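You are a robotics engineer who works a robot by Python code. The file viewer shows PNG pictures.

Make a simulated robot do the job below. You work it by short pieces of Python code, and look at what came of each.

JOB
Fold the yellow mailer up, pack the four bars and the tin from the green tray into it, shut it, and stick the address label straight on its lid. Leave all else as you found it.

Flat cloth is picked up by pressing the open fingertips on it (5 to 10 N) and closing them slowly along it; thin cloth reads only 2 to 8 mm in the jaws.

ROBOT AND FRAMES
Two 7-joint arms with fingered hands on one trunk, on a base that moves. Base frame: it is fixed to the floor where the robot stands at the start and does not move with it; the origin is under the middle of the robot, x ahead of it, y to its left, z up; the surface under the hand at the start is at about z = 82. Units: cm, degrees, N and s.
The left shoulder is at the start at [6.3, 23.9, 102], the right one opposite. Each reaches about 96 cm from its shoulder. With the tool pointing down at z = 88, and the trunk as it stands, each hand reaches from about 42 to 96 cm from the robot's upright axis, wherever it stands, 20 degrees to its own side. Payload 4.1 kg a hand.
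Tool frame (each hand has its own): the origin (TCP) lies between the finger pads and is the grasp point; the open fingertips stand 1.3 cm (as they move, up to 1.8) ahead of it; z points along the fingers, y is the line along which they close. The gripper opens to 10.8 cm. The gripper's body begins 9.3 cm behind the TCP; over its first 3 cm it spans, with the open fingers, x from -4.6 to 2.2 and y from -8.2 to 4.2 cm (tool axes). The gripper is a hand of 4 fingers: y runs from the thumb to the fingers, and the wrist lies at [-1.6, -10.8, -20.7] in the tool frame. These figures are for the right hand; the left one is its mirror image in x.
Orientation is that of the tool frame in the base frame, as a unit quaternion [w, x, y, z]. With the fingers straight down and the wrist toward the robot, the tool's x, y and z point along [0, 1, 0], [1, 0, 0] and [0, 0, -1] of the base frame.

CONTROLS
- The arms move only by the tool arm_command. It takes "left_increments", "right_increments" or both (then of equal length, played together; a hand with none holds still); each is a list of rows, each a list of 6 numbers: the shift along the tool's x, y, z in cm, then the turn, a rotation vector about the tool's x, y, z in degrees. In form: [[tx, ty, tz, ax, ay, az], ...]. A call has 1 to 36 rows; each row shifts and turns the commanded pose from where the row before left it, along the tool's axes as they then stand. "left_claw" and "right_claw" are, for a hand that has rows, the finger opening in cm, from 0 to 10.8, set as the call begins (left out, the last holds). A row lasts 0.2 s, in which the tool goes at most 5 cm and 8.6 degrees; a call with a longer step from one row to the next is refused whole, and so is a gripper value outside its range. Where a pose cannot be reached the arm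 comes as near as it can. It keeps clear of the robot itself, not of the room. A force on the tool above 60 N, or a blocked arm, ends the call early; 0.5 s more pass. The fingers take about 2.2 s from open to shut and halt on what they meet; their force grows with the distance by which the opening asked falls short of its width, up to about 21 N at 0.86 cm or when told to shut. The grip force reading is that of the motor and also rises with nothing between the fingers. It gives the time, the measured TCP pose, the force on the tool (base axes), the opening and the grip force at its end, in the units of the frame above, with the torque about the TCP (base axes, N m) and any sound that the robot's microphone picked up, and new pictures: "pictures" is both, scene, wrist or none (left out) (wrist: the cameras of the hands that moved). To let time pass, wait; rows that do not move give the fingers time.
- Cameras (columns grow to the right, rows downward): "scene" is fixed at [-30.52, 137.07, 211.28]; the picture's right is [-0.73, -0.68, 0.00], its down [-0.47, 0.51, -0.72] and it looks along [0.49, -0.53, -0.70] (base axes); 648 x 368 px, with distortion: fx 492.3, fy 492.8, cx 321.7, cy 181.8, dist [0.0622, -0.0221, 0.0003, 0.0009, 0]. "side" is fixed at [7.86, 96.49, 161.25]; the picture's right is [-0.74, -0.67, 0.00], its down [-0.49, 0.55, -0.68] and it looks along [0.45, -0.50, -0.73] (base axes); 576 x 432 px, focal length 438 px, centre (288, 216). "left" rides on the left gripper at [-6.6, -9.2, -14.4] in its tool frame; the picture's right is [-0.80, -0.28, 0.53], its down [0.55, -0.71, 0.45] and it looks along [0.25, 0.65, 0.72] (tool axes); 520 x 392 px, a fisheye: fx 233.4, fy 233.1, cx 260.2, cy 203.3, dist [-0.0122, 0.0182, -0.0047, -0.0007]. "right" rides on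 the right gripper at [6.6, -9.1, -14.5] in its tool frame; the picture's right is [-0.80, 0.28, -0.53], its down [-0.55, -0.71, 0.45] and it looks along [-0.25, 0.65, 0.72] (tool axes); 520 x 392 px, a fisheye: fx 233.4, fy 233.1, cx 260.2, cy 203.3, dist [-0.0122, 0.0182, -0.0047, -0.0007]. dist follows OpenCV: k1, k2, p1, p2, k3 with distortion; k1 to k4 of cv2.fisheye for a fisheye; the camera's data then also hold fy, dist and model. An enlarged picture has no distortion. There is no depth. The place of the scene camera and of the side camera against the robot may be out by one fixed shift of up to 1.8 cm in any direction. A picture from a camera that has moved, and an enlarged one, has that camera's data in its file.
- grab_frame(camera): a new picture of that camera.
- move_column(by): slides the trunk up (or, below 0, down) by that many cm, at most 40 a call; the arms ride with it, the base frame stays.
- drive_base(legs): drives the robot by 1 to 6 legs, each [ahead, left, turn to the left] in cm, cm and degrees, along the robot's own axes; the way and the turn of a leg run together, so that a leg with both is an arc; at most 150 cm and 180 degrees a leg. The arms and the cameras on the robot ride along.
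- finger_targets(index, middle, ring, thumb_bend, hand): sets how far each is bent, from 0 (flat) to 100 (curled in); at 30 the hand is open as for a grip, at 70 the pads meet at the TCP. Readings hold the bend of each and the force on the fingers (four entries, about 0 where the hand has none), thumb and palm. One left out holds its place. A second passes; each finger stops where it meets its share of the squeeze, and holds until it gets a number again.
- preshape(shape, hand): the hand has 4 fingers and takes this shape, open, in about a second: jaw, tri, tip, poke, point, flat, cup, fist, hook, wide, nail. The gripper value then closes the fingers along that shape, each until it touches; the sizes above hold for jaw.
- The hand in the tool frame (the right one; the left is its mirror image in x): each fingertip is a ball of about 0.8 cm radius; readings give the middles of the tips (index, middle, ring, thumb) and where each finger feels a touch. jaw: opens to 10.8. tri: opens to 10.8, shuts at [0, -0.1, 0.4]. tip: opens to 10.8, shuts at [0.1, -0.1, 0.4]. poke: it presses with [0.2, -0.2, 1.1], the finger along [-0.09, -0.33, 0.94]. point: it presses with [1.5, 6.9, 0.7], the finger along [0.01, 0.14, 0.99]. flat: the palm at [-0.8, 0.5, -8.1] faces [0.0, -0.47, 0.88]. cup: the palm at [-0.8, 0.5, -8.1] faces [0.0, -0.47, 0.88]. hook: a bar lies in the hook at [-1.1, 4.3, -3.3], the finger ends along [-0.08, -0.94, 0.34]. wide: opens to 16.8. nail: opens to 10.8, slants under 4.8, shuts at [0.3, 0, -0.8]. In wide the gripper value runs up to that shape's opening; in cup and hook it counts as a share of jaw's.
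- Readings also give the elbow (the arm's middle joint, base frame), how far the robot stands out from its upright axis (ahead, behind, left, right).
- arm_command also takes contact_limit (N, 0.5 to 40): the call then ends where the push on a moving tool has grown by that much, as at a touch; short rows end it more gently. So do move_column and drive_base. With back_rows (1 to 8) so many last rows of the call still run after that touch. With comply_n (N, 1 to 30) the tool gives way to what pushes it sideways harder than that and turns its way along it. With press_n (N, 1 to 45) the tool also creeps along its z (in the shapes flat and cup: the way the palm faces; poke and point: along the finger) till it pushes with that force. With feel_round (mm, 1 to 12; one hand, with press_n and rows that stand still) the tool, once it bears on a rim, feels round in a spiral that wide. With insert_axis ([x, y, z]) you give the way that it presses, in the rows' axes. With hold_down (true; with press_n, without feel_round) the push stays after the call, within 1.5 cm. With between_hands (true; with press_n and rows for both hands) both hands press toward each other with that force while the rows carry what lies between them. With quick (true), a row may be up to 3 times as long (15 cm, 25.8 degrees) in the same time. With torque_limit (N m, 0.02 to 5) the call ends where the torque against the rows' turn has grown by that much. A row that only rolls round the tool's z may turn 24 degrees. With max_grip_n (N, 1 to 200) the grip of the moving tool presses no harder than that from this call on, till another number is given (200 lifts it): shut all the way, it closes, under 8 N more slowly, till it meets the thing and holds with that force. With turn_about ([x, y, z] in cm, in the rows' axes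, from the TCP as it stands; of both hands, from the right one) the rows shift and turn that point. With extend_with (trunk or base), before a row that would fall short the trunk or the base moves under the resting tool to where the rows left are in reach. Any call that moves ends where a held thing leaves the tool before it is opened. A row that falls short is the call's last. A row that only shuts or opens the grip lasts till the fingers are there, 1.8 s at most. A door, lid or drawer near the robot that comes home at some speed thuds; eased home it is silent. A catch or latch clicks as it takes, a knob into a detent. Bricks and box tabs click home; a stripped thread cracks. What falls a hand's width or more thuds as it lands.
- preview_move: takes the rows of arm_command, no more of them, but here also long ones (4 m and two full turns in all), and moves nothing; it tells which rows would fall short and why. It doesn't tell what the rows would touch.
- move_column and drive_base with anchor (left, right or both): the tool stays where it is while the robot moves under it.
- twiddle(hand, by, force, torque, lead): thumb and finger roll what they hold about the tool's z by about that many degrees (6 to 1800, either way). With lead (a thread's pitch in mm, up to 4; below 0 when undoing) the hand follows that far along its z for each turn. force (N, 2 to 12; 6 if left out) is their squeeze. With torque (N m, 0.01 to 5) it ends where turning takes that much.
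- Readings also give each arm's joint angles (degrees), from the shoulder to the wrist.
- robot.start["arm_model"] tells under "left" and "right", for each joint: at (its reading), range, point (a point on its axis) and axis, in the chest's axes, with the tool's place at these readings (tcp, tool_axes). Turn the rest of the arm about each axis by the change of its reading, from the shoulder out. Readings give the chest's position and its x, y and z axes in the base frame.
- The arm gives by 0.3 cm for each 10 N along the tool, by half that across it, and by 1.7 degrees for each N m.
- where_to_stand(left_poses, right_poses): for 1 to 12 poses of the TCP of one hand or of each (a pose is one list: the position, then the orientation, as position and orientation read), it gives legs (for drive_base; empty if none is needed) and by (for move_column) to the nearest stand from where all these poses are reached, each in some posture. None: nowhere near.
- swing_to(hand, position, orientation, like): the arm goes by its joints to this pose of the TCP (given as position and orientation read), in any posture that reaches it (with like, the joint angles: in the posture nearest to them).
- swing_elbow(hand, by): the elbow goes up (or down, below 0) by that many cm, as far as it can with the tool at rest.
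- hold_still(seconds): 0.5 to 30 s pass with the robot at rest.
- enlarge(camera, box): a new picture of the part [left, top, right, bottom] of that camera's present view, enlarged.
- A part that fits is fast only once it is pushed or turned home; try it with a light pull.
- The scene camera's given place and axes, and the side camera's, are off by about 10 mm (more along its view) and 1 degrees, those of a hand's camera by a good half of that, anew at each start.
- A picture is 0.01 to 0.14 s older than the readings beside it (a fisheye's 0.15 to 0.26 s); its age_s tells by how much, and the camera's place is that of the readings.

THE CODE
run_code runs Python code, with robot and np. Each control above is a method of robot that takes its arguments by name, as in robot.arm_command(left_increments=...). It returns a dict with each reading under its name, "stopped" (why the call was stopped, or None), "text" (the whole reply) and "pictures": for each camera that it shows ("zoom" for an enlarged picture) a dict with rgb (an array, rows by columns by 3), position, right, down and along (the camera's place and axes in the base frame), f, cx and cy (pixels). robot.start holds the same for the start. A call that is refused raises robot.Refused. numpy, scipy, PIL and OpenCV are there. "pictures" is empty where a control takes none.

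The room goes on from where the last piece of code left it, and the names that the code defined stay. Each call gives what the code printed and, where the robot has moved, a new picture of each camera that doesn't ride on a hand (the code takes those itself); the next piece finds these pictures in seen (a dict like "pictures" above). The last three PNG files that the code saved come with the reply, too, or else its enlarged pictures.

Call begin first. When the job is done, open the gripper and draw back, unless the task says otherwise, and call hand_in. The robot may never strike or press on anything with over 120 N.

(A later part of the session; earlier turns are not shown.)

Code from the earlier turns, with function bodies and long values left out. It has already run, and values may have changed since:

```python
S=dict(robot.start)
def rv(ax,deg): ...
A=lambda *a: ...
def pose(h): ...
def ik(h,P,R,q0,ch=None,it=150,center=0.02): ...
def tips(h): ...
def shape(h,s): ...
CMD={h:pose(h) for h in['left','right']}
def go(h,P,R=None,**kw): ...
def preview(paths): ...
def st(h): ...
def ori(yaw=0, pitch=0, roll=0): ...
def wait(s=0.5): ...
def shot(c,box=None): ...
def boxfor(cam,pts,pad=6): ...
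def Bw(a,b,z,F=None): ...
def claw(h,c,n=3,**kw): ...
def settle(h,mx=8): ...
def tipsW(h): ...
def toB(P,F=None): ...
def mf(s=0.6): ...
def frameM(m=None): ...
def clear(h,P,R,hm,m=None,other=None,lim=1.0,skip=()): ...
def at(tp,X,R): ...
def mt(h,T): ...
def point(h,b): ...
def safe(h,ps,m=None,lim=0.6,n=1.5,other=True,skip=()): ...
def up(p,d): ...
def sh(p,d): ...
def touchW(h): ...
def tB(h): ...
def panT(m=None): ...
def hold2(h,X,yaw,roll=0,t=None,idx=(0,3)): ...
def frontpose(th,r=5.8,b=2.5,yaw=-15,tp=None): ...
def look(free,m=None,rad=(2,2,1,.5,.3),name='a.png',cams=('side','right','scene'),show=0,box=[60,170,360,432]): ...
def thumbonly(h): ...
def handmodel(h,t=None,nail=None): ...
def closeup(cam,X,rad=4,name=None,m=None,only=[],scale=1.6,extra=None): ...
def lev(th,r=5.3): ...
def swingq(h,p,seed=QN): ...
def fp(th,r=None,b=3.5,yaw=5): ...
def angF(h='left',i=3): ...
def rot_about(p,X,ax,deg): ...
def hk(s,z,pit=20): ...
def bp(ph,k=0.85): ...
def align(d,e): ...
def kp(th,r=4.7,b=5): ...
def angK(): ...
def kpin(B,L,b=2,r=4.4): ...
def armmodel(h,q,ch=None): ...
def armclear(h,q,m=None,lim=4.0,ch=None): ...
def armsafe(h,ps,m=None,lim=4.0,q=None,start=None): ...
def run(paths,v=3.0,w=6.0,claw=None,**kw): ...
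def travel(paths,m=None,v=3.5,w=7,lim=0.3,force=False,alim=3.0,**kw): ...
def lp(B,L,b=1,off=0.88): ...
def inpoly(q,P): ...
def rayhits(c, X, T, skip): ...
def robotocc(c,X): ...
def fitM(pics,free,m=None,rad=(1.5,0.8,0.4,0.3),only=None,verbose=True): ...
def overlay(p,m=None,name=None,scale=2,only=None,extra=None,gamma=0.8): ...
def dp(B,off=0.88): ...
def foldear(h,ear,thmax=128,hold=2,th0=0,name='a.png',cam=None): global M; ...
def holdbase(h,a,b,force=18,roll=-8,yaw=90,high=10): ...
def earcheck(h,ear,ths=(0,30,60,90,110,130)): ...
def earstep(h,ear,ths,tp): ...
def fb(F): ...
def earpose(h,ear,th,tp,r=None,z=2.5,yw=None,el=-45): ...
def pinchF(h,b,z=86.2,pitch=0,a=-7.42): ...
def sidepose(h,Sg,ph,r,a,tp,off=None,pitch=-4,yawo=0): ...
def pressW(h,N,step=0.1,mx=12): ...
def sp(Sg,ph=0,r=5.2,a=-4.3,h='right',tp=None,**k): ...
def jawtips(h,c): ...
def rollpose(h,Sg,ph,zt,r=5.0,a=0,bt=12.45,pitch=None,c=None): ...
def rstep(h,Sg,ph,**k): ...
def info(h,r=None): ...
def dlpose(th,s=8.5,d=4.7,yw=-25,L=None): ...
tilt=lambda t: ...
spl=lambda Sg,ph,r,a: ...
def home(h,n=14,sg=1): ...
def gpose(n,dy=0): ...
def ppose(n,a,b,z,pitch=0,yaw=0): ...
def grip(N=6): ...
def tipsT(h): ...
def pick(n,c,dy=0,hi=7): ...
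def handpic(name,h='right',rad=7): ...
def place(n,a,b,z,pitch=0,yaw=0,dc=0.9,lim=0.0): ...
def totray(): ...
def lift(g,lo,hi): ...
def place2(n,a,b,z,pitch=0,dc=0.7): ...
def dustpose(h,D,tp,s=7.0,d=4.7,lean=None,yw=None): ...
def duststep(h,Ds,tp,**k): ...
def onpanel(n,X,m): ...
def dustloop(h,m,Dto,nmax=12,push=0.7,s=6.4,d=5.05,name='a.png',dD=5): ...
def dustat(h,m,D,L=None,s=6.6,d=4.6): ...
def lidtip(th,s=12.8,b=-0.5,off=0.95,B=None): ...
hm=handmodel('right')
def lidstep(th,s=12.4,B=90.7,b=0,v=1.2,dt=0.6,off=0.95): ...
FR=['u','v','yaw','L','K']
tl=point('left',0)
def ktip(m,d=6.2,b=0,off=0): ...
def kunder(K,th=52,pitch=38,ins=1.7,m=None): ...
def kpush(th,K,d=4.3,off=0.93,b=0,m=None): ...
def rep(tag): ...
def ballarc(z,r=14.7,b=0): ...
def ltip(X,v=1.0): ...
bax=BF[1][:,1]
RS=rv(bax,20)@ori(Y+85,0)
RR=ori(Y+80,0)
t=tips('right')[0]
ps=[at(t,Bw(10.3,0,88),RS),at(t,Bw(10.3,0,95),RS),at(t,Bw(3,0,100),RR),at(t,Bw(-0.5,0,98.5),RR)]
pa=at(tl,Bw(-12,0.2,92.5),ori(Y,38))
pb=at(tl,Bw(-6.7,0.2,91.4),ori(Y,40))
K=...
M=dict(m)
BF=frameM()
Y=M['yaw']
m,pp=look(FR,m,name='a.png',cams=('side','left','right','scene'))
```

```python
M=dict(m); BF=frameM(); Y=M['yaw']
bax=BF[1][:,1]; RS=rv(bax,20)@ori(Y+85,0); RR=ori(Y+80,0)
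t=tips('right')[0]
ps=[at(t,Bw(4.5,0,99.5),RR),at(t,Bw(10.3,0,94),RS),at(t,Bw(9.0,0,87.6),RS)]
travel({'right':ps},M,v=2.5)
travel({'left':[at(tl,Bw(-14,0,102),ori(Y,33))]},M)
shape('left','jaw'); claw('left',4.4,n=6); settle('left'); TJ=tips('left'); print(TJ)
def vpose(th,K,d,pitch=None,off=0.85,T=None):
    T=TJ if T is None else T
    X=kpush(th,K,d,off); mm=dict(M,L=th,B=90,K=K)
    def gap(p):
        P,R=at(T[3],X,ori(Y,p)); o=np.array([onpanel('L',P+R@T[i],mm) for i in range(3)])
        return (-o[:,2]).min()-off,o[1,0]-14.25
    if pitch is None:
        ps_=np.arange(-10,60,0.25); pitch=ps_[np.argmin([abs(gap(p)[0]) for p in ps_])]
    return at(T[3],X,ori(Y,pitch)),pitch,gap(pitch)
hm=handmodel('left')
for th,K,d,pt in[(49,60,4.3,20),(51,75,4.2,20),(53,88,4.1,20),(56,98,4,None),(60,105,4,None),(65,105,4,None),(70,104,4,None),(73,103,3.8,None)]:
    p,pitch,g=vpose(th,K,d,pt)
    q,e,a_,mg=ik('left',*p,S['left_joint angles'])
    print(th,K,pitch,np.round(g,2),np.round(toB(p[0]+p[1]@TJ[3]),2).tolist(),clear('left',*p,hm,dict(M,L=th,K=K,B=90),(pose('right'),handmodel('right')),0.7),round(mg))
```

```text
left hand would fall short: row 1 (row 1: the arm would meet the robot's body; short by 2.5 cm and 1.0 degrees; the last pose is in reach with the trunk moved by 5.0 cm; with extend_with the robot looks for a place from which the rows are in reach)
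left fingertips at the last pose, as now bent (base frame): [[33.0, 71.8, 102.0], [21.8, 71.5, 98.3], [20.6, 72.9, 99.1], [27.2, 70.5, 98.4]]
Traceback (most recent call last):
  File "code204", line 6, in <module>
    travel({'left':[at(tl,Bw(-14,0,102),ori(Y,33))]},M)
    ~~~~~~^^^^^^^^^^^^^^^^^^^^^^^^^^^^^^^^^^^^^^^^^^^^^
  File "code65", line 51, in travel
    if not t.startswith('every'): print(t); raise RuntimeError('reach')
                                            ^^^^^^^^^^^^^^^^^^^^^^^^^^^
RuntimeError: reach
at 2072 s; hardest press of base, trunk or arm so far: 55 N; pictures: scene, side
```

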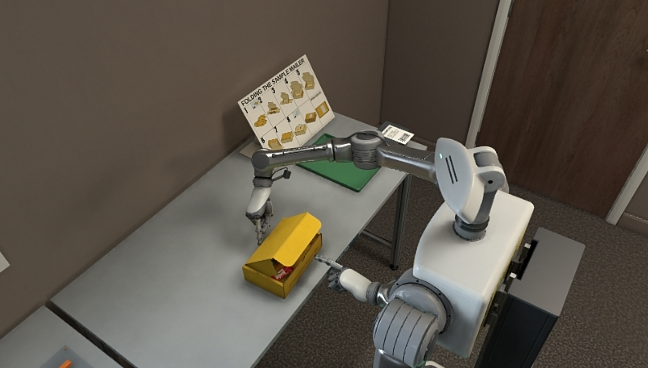

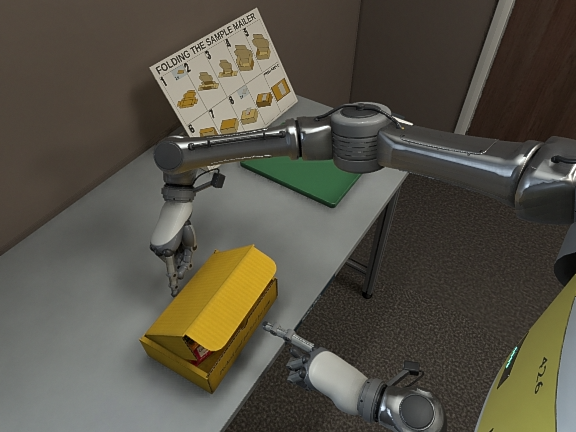

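```python
travel({'left':[at(tl,Bw(-12,0,94),ori(Y,28)),at(tl,Bw(-11.5,0,100),ori(Y,22))]},M)
shape('left','jaw'); claw('left',4.4,n=6); settle('left'); TJ=tips('left'); print(TJ)
def vpose(th,K,d,pitch=None,off=0.85,T=None):
    T=TJ if T is None else T
    X=kpush(th,K,d,off); mm=dict(M,L=th,B=90,K=K)
    def gap(p):
        P,R=at(T[3],X,ori(Y,p)); o=np.array([onpanel('L',P+R@T[i],mm) for i in range(3)])
        return (-o[:,2]).min()-off,o[1,0]-14.25
    if pitch is None:
        ps_=np.arange(-10,60,0.5); pitch=ps_[np.argmin([abs(gap(p)[0]) for p in ps_])]
    return at(T[3],X,ori(Y,pitch)),pitch,gap(pitch)
hm=handmodel('left')
for th,K,d,pt in[(49,60,4.3,20),(51,75,4.2,20),(53,88,4.1,20),(56,98,4,None),(60,105,4,None),(65,105,4,None),(70,104,4,None),(73,103,3.8,None)]:
    p,pitch,g=vpose(th,K,d,pt)
    q,e,a_,mg=ik('left',*p,S['left_joint angles'])
    print(th,K,pitch,np.round(g,2),np.round(toB(p[0]+p[1]@TJ[3]),2).tolist(),clear('left',*p,hm,dict(M,L=th,K=K,B=90),(pose('right'),handmodel('right')),0.7),round(mg))
```

```text
[[-0.87  2.9   0.38]
 [ 1.05  2.98  0.42]
 [ 2.75  2.95 -0.03]
 [ 0.26 -3.02  0.3 ]]
49 60 20 [ 0.99 14.37] [-7.84, -0.0, 97.98] {'K:thbtip': -0.0} 14
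51 75 20 [ 0.35 13.21] [-7.72, 0.0, 96.4] {'L:ringtip': 0.6, 'L:midtip': 0.4, 'L:idxtip': 0.3, 'K:thbtip': -0.0} 16
53 88 20 [ 0.   12.12] [-7.37, -0.0, 95.14] {'L:ringtip': 0.3, 'L:midtip': 0.0, 'L:idxtip': -0.0, 'K:thbtip': -0.0} 17
56 98 23.0 [-1.000e-02  1.142e+01] [-7.09, -0.0, 93.95] {'L:ringtip': 0.2, 'L:midtip': 0.0, 'L:idxtip': -0.0, 'K:thbtip': -0.0} 19
60 105 27.0 [-1.000e-02  1.092e+01] [-6.96, -0.0, 92.67] {'L:ringtip': 0.2, 'L:midtip': 0.0, 'L:idxtip': -0.0, 'K:thbtip': -0.0} 21
65 105 32.0 [-1.000e-02  1.092e+01] [-7.22, -0.0, 91.4] {'L:ringtip': 0.2, 'L:midtip': 0.0, 'L:idxtip': -0.0, 'K:thbtip': -0.0} 24
70 104 37.5 [1.000e-02 1.103e+01] [-7.44, -0.0, 90.13] {'F:thbtip': 0.6, 'L:ringtip': 0.3, 'L:midtip': 0.0, 'L:idxtip': 0.0, 'K:thbtip': -0.0} 27
73 103 37.0 [-0.   10.85] [-7.53, 0.0, 89.57] {'F:thbtip': 0.3, 'L:ringtip': 0.3, 'L:midtip': 0.0, 'L:idxtip': -0.0, 'K:thbtip': -0.0} 27
at 2077 s; hardest press of base, trunk or arm so far: 55 N; pictures: scene, side
```

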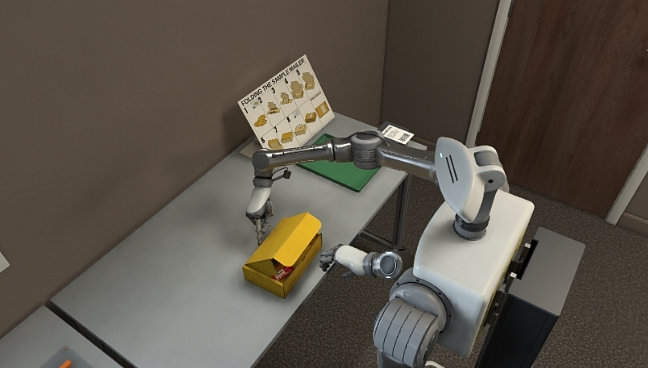

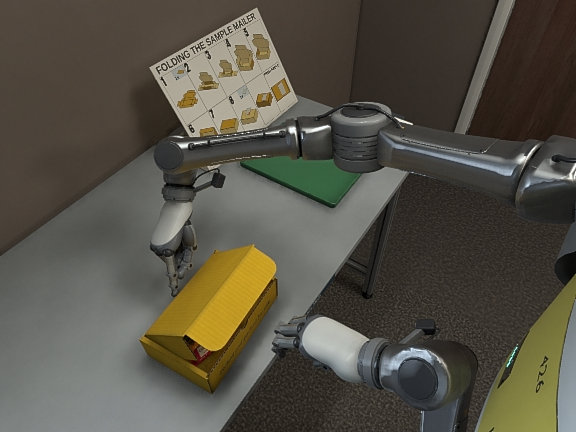

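```python
p0=vpose(49,60,4.3,20)[0]
pa=(Bw(-14,0,99.5),ori(Y,22)); pb=sh(p0,Bw(-1,0,2.0)-Bw(0,0,0))
print(preview({'left':[pa,pb,p0,vpose(53,88,4.1,20)[0],vpose(70,104,4)[0]]})[:300])
travel({'left':[pa,pb]},M)
go('right',CMD['right'][0]+Bw(-0.75,0,0)-Bw(0,0,0),v=0.8)
def rep2(tag,dt=0.5):
    f=mf(dt); tw=toB(tipsW('left')); print(tag,'L',f['left'],S['left_finger forces'][:5],'mid',np.round(tw[1],2).tolist(),'thb',np.round(tw[3],2).tolist(),'R',f['right'],S['right_finger forces'][0],np.round(toB(tipsW('right'))[0],2).tolist()); return f
for th,K,d,pt in[(49,60,4.3,20),(51,73,4.2,20),(53,85,4.1,20)]:
    run({'left':[vpose(th,K,d,pt)[0]]},v=1.2); rep2((th,K))
m,pp=look(FR,dict(M,K=K-2,L=th+1),name='a.png',cams=('side','left','scene'),rad=(1,.7,.5,.3,.3))
overlay(pp[1],m,'b.png',2); print(np.round(onpanel('K',tipsW('left')[3],m),2),np.round(onpanel('L',tipsW('left')[1],m),2))
```

```text
every row is in reach
left fingertips at the last pose, as now bent (base frame): [[44.3, 73.2, 93.6], [43.9, 75.1, 93.7], [43.3, 76.7, 94.0], [39.4, 73.2, 90.1]]
(49, 60) L [-0.32 -0.05 -0.19] [0.1, 0.0, 0.1, 0.0, 0.1] mid [-2.16, 0.8, 99.96] thb [-7.83, -0.01, 98.0] R [ 0.24 -0.    0.15] 0.5 [8.34, 0.34, 87.72]
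(51, 73) L [-0.43 -0.06  0.73] [0.1, 0.1, 0.0, 0.1, 0.8] mid [-2.12, 0.74, 98.39] thb [-7.83, -0.04, 96.43] R [ 0.97  0.12 -0.12] 0.7 [8.34, 0.35, 87.72]
(53, 85) L [-1.34 -0.24  0.88] [0.1, 0.0, 0.0, 0.1, 1.6] mid [-1.93, 0.77, 97.28] thb [-7.6, 0.0, 95.41] R [0.57 0.02 0.  ] 0.7 [8.34, 0.35, 87.72]
{'u': 13.7, 'v': 3.1, 'yaw': 4.6, 'L': 53.3, 'K': 70.9} n 1188 med 0.059
[ 3.291e+01 -3.000e-02  1.000e-02] [26.68  0.74 -0.96]
at 2083 s; hardest press of base, trunk or arm so far: 55 N; pictures: scene, side, a.png, b.png
```

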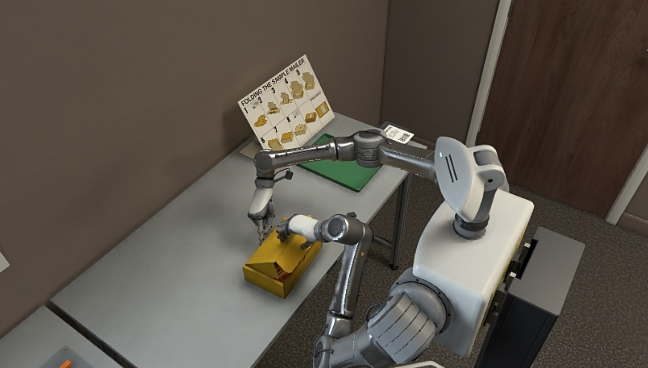

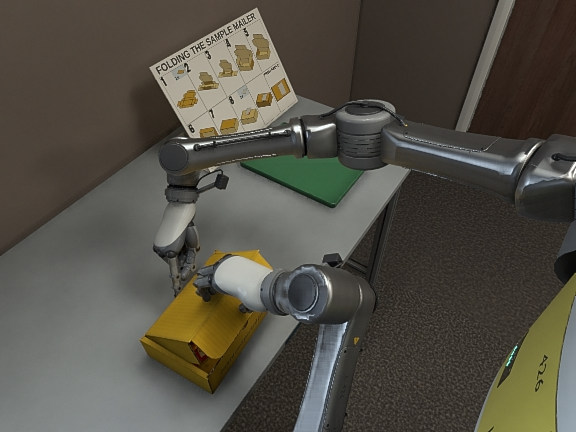

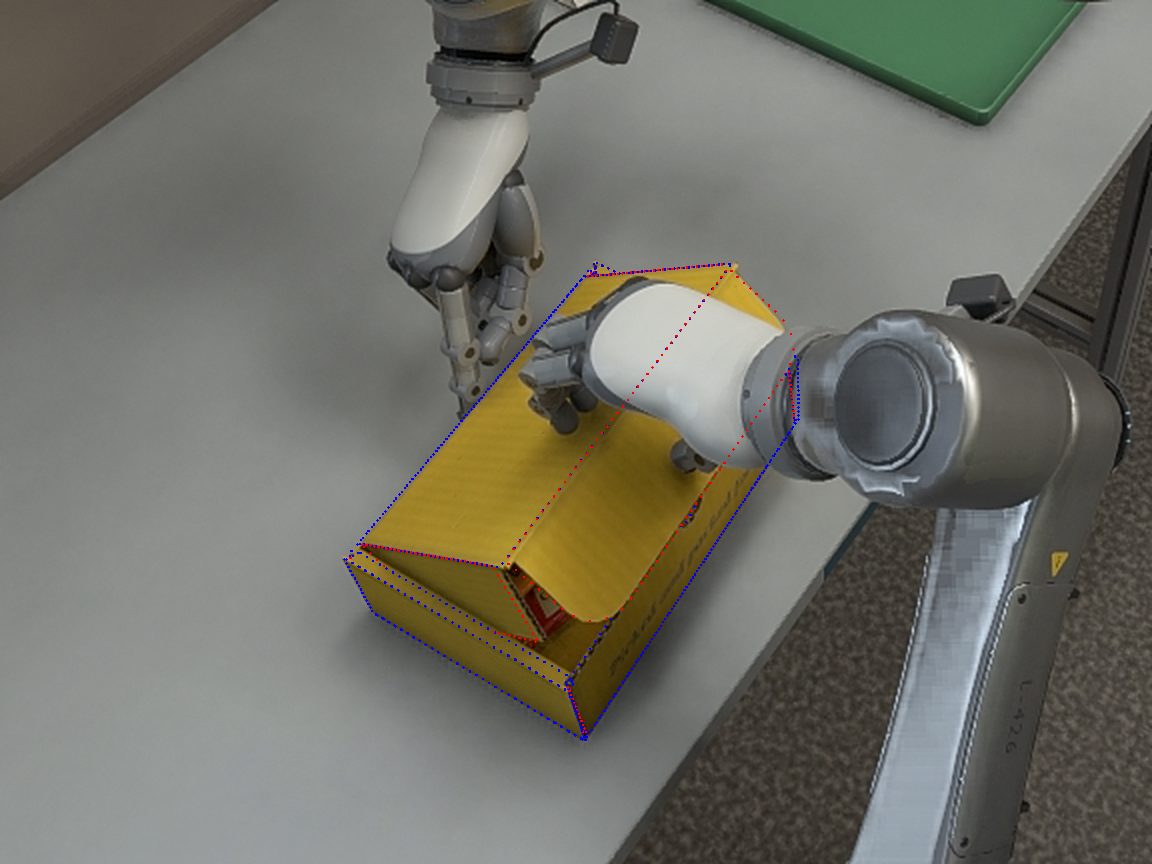

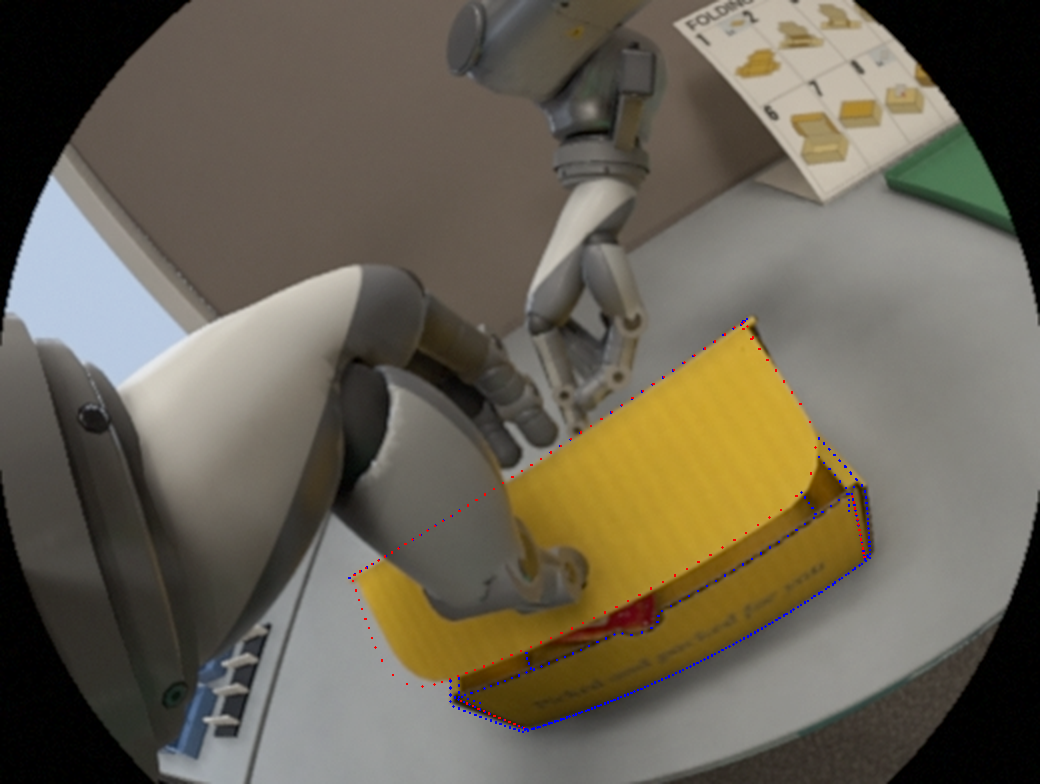

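```python
run({'left':[vpose(55,96,4,off=0.75)[0],vpose(58.5,105,4,off=0.7)[0]]},v=1.5); rep2('105')
pq=[shot('side',boxfor('side',[Bw(-7,7,89.5)+A(i,j,k)*5 for i in(-1,1) for j in(-1,1) for k in(-.5,.5)],1)),shot('left')]
mm=dict(M,L=59,K=104,B=90)
overlay(pq[0],mm,'a.png',1.6); overlay(pq[1],mm,'b.png',2);
```

```text
105 L [-3.16  0.2   1.77] [0.0, 0.0, 0.0, 0.0, 3.2] mid [-1.34, 0.77, 95.17] thb [-7.01, 0.07, 92.94] R [ 1.83  0.2  -0.19] 2.0 [8.37, 0.38, 87.69]
at 2085 s; hardest press of base, trunk or arm so far: 55 N; pictures: scene, side, a.png, b.png
```

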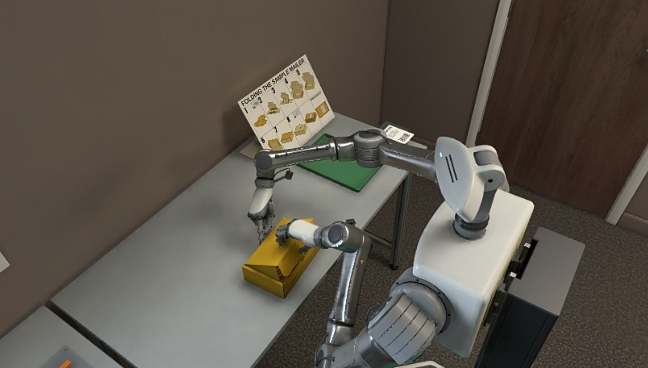

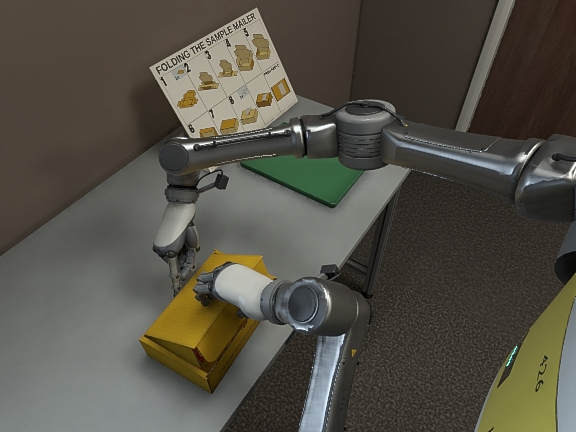

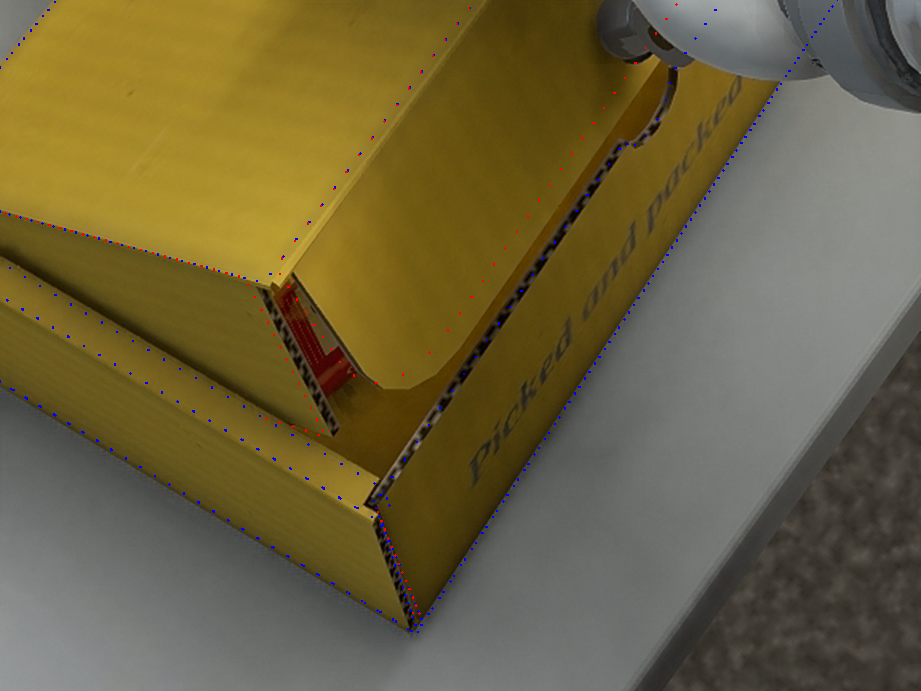

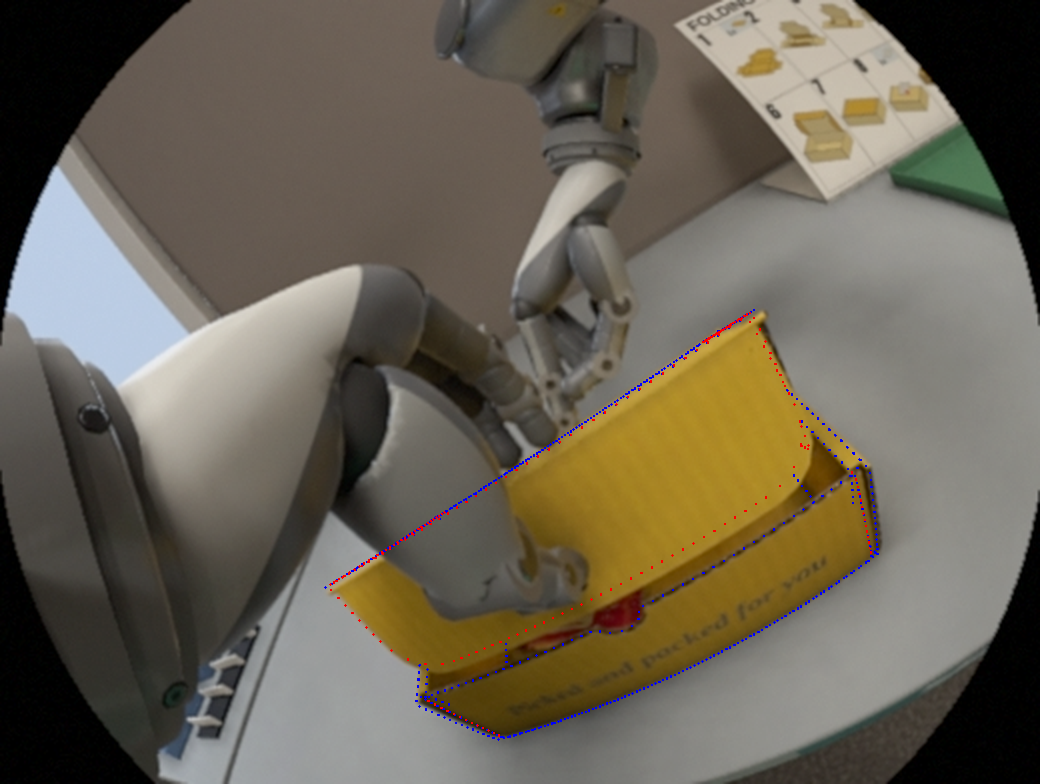

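```python
r=run({'left':[vpose(59.5,105,4,off=0.25)[0]]},v=1.5)
ps=[]
for th in(63,66,69):
    p,pitch,g=vpose(th,105,4,off=0.8); X=kpush(th,105,4,0.25); ps.append(at(TJ[3],X,ori(Y,pitch-1)))
r=run({'left':ps},v=1.5,w=5,contact_limit=5); print(r['stopped']); rep2('in')
pq=[shot('side',boxfor('side',[Bw(-7,7,89.5)+A(i,j,k)*5 for i in(-1,1) for j in(-1,1) for k in(-.5,.5)],1)),shot('left')]
mm=dict(M,L=69,K=104,B=90)
overlay(pq[0],mm,'a.png',1.6,only=[]); overlay(pq[1],mm,'b.png',2,only=[]);
```

```text
None
in L [-3.02 -1.46  1.39] [0.0, 0.0, 0.0, 0.1, 2.8] mid [-1.88, 0.63, 93.33] thb [-6.87, -0.16, 90.26] R [2.33 0.4  0.31] 2.8 [8.39, 0.38, 87.69]
at 2088 s; hardest press of base, trunk or arm so far: 55 N; pictures: scene, side, a.png, b.png
```

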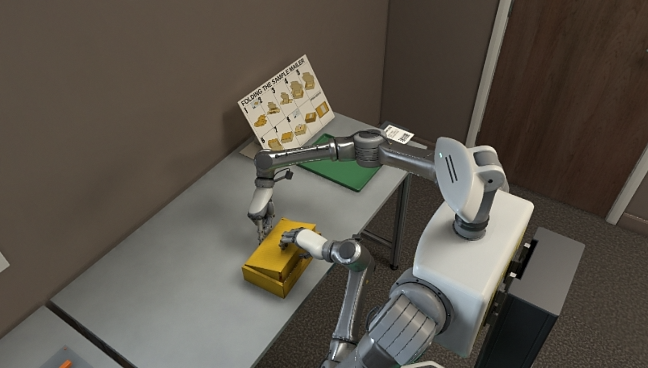

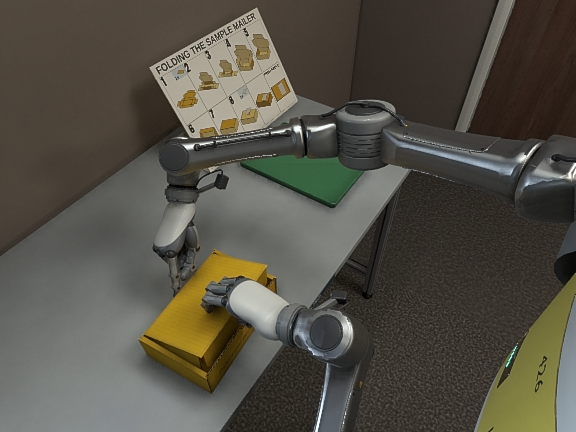

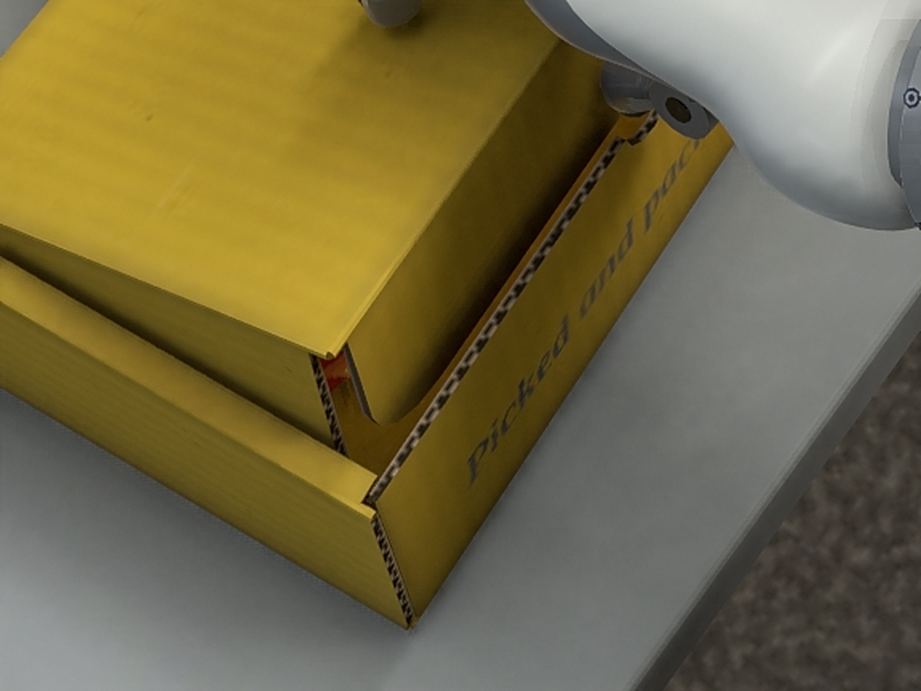

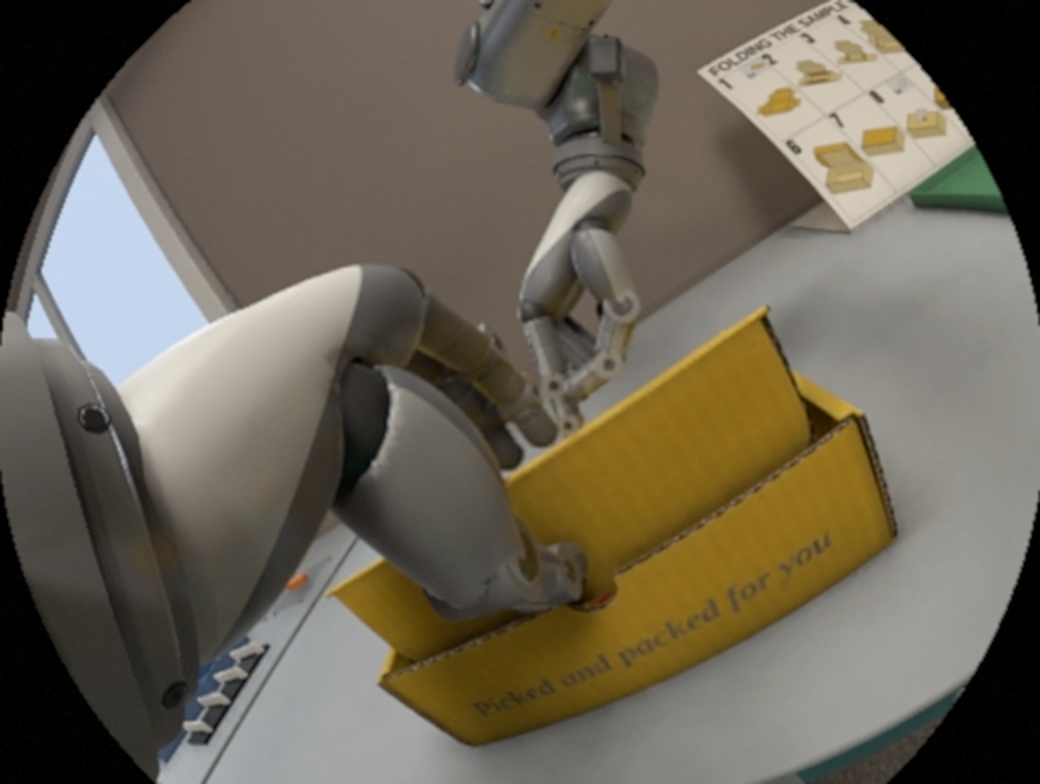

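```python
def fpose(a,z,pitch,b=0.8): return at(TJ[1],Bw(a,b,z),ori(Y,pitch))
r=run({'left':[fpose(-2.2,92.85,28),fpose(-3.4,92.4,22),fpose(-4.0,91.7,18)]},v=1.2,w=4,contact_limit=6); print(r['stopped']); rep2('80')
pq=[shot('side',boxfor('side',[Bw(-5,6,89.5)+A(i,j,k)*7 for i in(-1,1) for j in(-1,1) for k in(-.5,.5)],1)),shot('left')]
overlay(pq[0],mm,'a.png',1.6,only=[]); overlay(pq[1],mm,'b.png',2,only=[]);
```

```text
None
80 L [1.71 0.23 3.05] [0.1, 3.3, 0.0, 0.0, 0.0] mid [-3.97, 0.69, 91.86] thb [-9.69, 0.12, 90.15] R [-0.08 -0.3  -0.29] 0.0 [8.24, 0.41, 87.65]
at 2090 s; hardest press of base, trunk or arm so far: 55 N; pictures: scene, side, a.png, b.png
```

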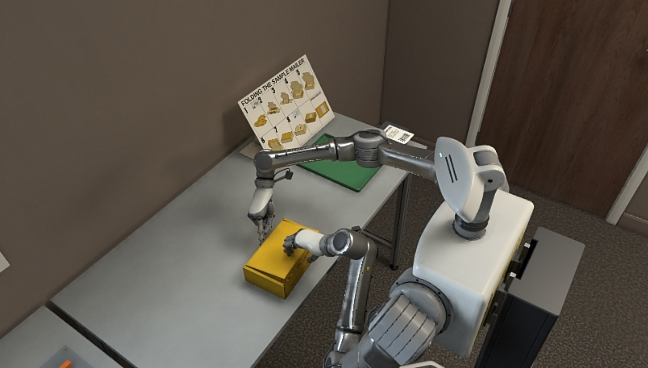

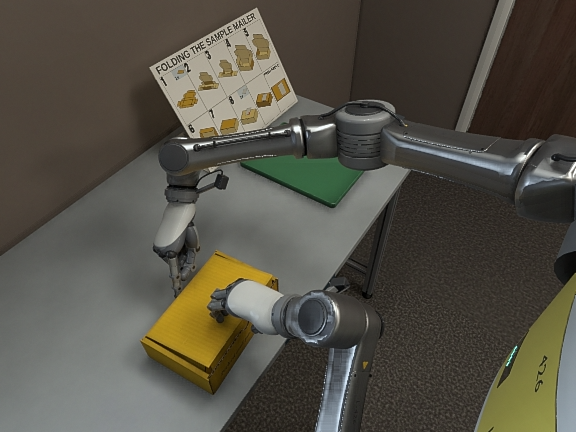

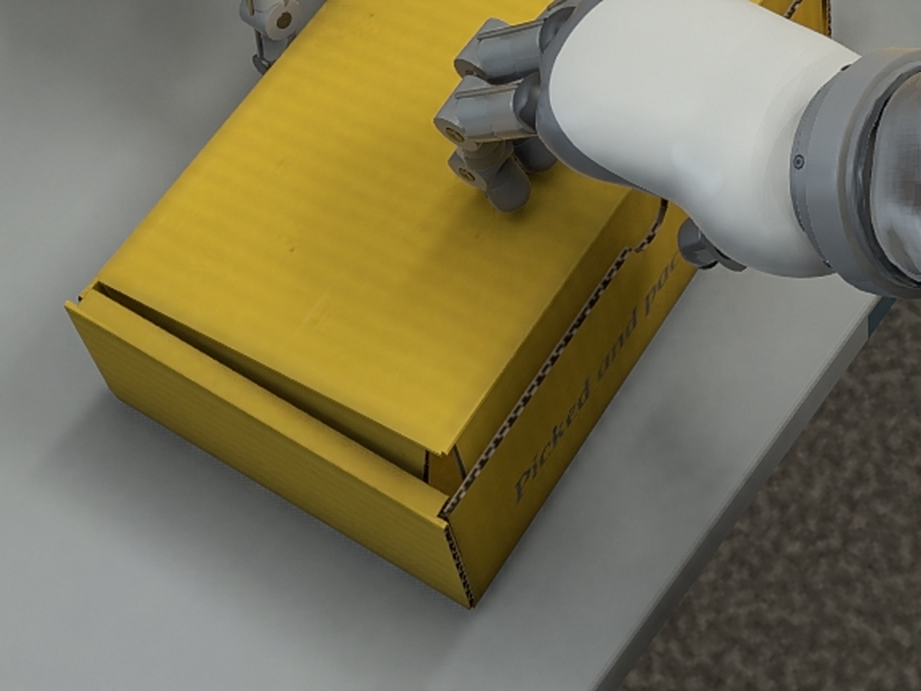

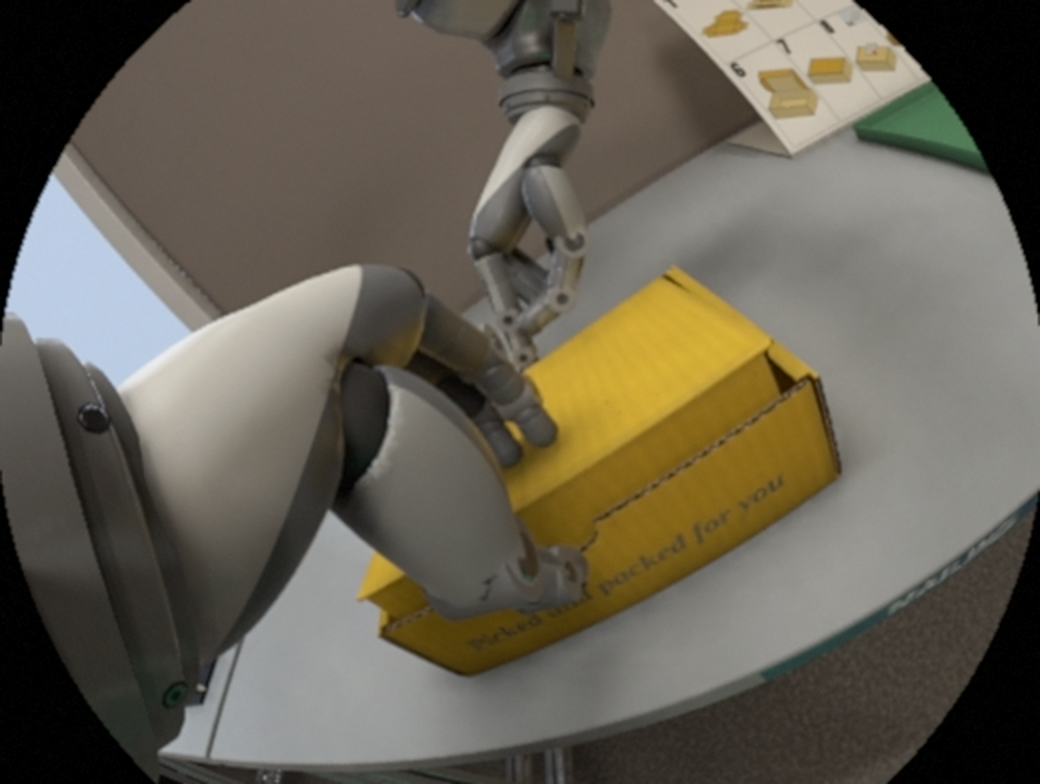

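```python
for z in(91.2,90.7,90.3,90.0,89.75,89.5,89.3):
    r=run({'left':[fpose(-3.95,z,17)]},v=0.8,w=4); f=rep2(z)
    if f['left'][2]>7: break
pq=[shot('side',boxfor('side',[Bw(-3,5,89.5)+A(i,j,k)*8 for i in(-1,1) for j in(-1,1) for k in(-.5,.5)],1)),shot('left'),shot('right')]
overlay(pq[0],mm,'a.png',1.6,only=[]); overlay(pq[1],mm,'b.png',2,only=[]);overlay(pq[2],mm,'c.png',2,only=[]);
```

```text
91.2 L [ 0.41 -0.11  1.62] [0.0, 1.6, 0.0, 0.1, 0.0] mid [-4.2, 0.79, 91.29] thb [-9.63, 0.07, 89.67] R [ 0.1  -0.23 -0.07] 0.0 [8.24, 0.39, 87.65]
90.7 L [-0.35 -0.05  2.06] [0.0, 1.9, 0.0, 0.0, 0.0] mid [-4.02, 0.64, 90.7] thb [-9.6, 0.08, 89.11] R [ 0.29 -0.05 -0.33] 0.0 [8.23, 0.39, 87.65]
90.3 L [-0.34  0.46  2.45] [0.0, 2.4, 0.0, 0.0, 0.1] mid [-3.93, 0.64, 90.32] thb [-9.64, 0.1, 88.78] R [-0.11  0.03  0.44] 0.1 [8.24, 0.42, 87.65]
90.0 L [0.08 0.28 2.8 ] [0.0, 2.5, 0.1, 0.0, 0.0] mid [-4.01, 0.69, 90.05] thb [-9.71, 0.01, 88.47] R [ 0.22 -0.01 -0.06] 0.1 [8.24, 0.4, 87.65]
89.75 L [ 0.36 -0.14  1.88] [0.0, 1.4, 0.0, 0.0, 0.0] mid [-4.0, 0.56, 89.83] thb [-9.64, -0.07, 88.16] R [-0.01  0.45  0.14] 0.0 [8.23, 0.39, 87.65]
89.5 L [-0.63 -0.27  1.81] [0.1, 1.3, 0.0, 0.0, 0.0] mid [-3.8, 0.68, 89.68] thb [-9.51, 0.01, 88.07] R [-0.29 -0.34 -0.07] 0.0 [8.24, 0.39, 87.64]
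89.3 L [-1.02  0.34  5.01] [0.0, 5.5, 0.1, 0.0, 0.1] mid [-3.89, 0.74, 89.49] thb [-9.6, 0.07, 87.88] R [-0.12 -0.32  0.02] 0.0 [8.22, 0.41, 87.66]
at 2098 s; hardest press of base, trunk or arm so far: 55 N; pictures: scene, side, a.png, b.png, c.png
```

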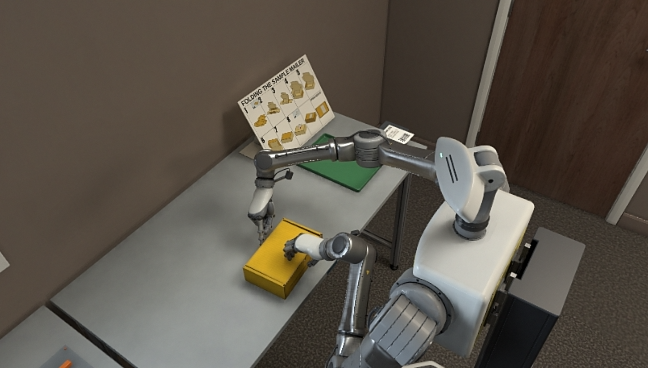

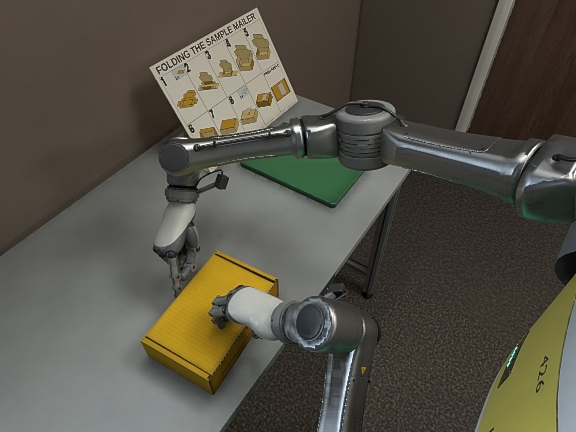

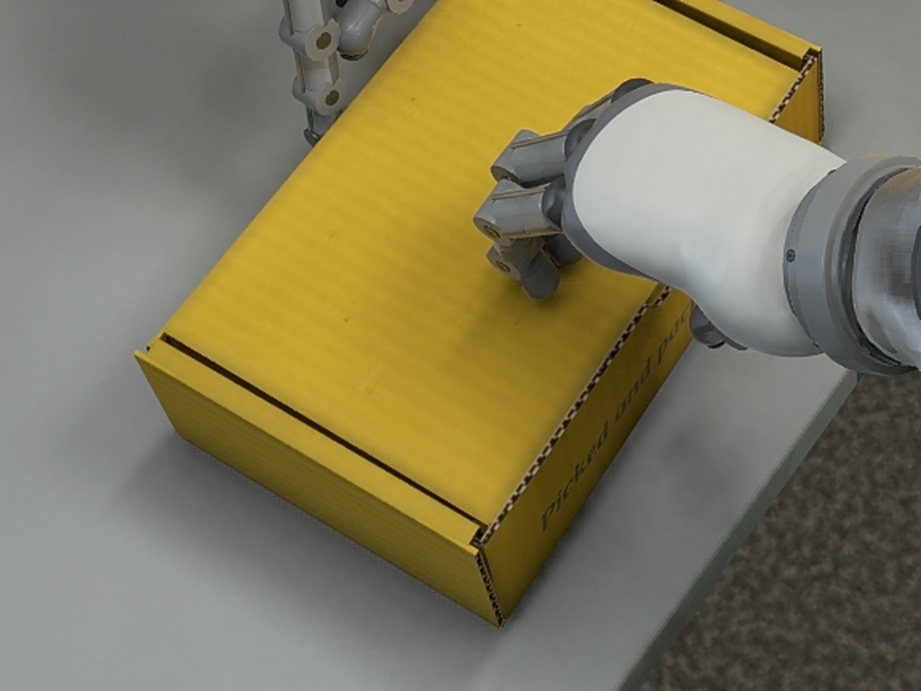

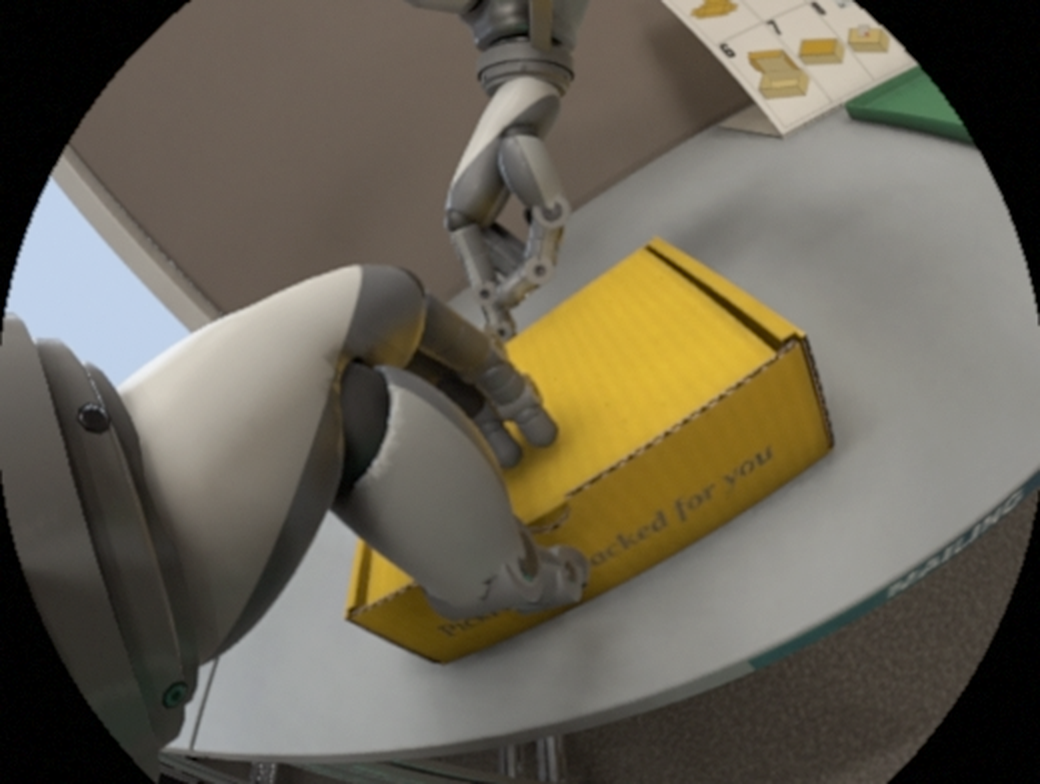

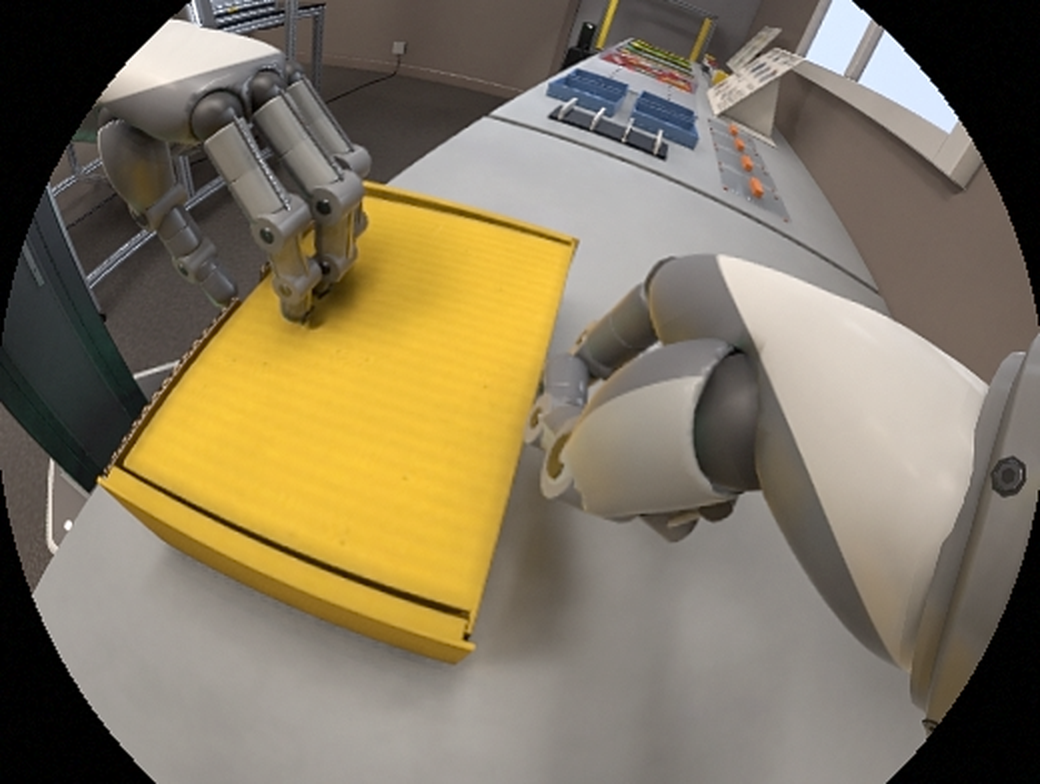

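```python
for k in range(3): rep2(('hold',k),dt=20)
for z in(89.5,89.7,89.9,90.1,90.4,90.8,91.5,93):
    run({'left':[fpose(-3.95,z,17)]},v=0.6,w=4); f=rep2(z,dt=0.8)
mm=dict(M,L=91,K=89,B=90)
pq=[shot('side',boxfor('side',[Bw(-3,5,89.5)+A(i,j,k)*8 for i in(-1,1) for j in(-1,1) for k in(-.5,.5)],1)),shot('left'),shot('right')]
overlay(pq[0],mm,'a.png',1.6,only=[]); overlay(pq[1],mm,'b.png',2,only=[]);overlay(pq[2],mm,'c.png',2,only=[]);
```

```text
('hold', 0) L [-0.6   1.02  6.35] [0.0, 6.6, 0.0, 0.0, 0.0] mid [-3.94, 0.68, 89.65] thb [-9.64, 0.01, 88.01] R [ 0.08 -0.06  0.06] 0.1 [8.22, 0.41, 87.67]
('hold', 1) L [-0.33  0.83  6.37] [0.1, 6.4, 0.1, 0.0, 0.0] mid [-3.93, 0.67, 89.62] thb [-9.64, 0.0, 87.99] R [ 0.03  0.02 -0.07] 0.0 [8.22, 0.41, 87.67]
('hold', 2) L [-0.27  0.56  6.47] [0.0, 6.5, 0.1, 0.0, 0.0] mid [-3.93, 0.67, 89.62] thb [-9.64, 0.0, 87.99] R [ 0.05 -0.06  0.01] 0.1 [8.22, 0.41, 87.67]
89.5 L [-0.07 -0.21  3.75] [0.1, 4.3, 0.0, 0.1, 0.1] mid [-3.95, 0.64, 89.57] thb [-9.61, 0.02, 88.0] R [ 0.33  0.1  -0.13] 0.0 [8.23, 0.38, 87.66]
89.7 L [-0.26 -0.14  1.6 ] [0.0, 0.4, 0.1, 0.1, 0.0] mid [-4.02, 0.65, 89.5] thb [-9.67, 0.05, 87.97] R [-0.11 -0.15  0.04] 0.0 [8.24, 0.39, 87.65]
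89.9 L [0.05 0.06 0.04] [0.1, 0.1, 0.1, 0.1, 0.0] mid [-4.01, 0.59, 89.93] thb [-9.75, 0.02, 88.3] R [-0.07 -0.2   0.09] 0.0 [8.25, 0.4, 87.65]
90.1 L [ 0.42 -0.09 -0.07] [0.0, 0.0, 0.0, 0.0, 0.0] mid [-3.95, 0.56, 90.04] thb [-9.69, -0.01, 88.41] R [-0.03 -0.14  0.03] 0.0 [8.25, 0.4, 87.65]
90.4 L [0.02 0.02 0.54] [0.0, 0.1, 0.0, 0.1, 0.1] mid [-3.96, 0.54, 90.45] thb [-9.7, -0.02, 88.82] R [-0.05 -0.16 -0.13] 0.0 [8.25, 0.4, 87.65]
90.8 L [0.12 0.22 0.1 ] [0.0, 0.0, 0.0, 0.0, 0.0] mid [-4.0, 0.64, 90.83] thb [-9.74, 0.07, 89.2] R [ 0.12 -0.04 -0.06] 0.0 [8.25, 0.4, 87.65]
91.5 L [-0.23  0.28 -0.08] [0.0, 0.1, 0.0, 0.0, 0.1] mid [-3.81, 0.6, 91.51] thb [-9.55, 0.03, 89.88] R [-0.26  0.31 -0.06] 0.0 [8.25, 0.4, 87.64]
93 L [-0.12  0.13  0.09] [0.0, 0.0, 0.1, 0.0, 0.1] mid [-3.84, 0.63, 92.91] thb [-9.59, 0.06, 91.28] R [ 0.04 -0.16 -0.38] 0.0 [8.24, 0.39, 87.64]
at 2169 s; hardest press of base, trunk or arm so far: 55 N; pictures: scene, side, a.png, b.png, c.png
```

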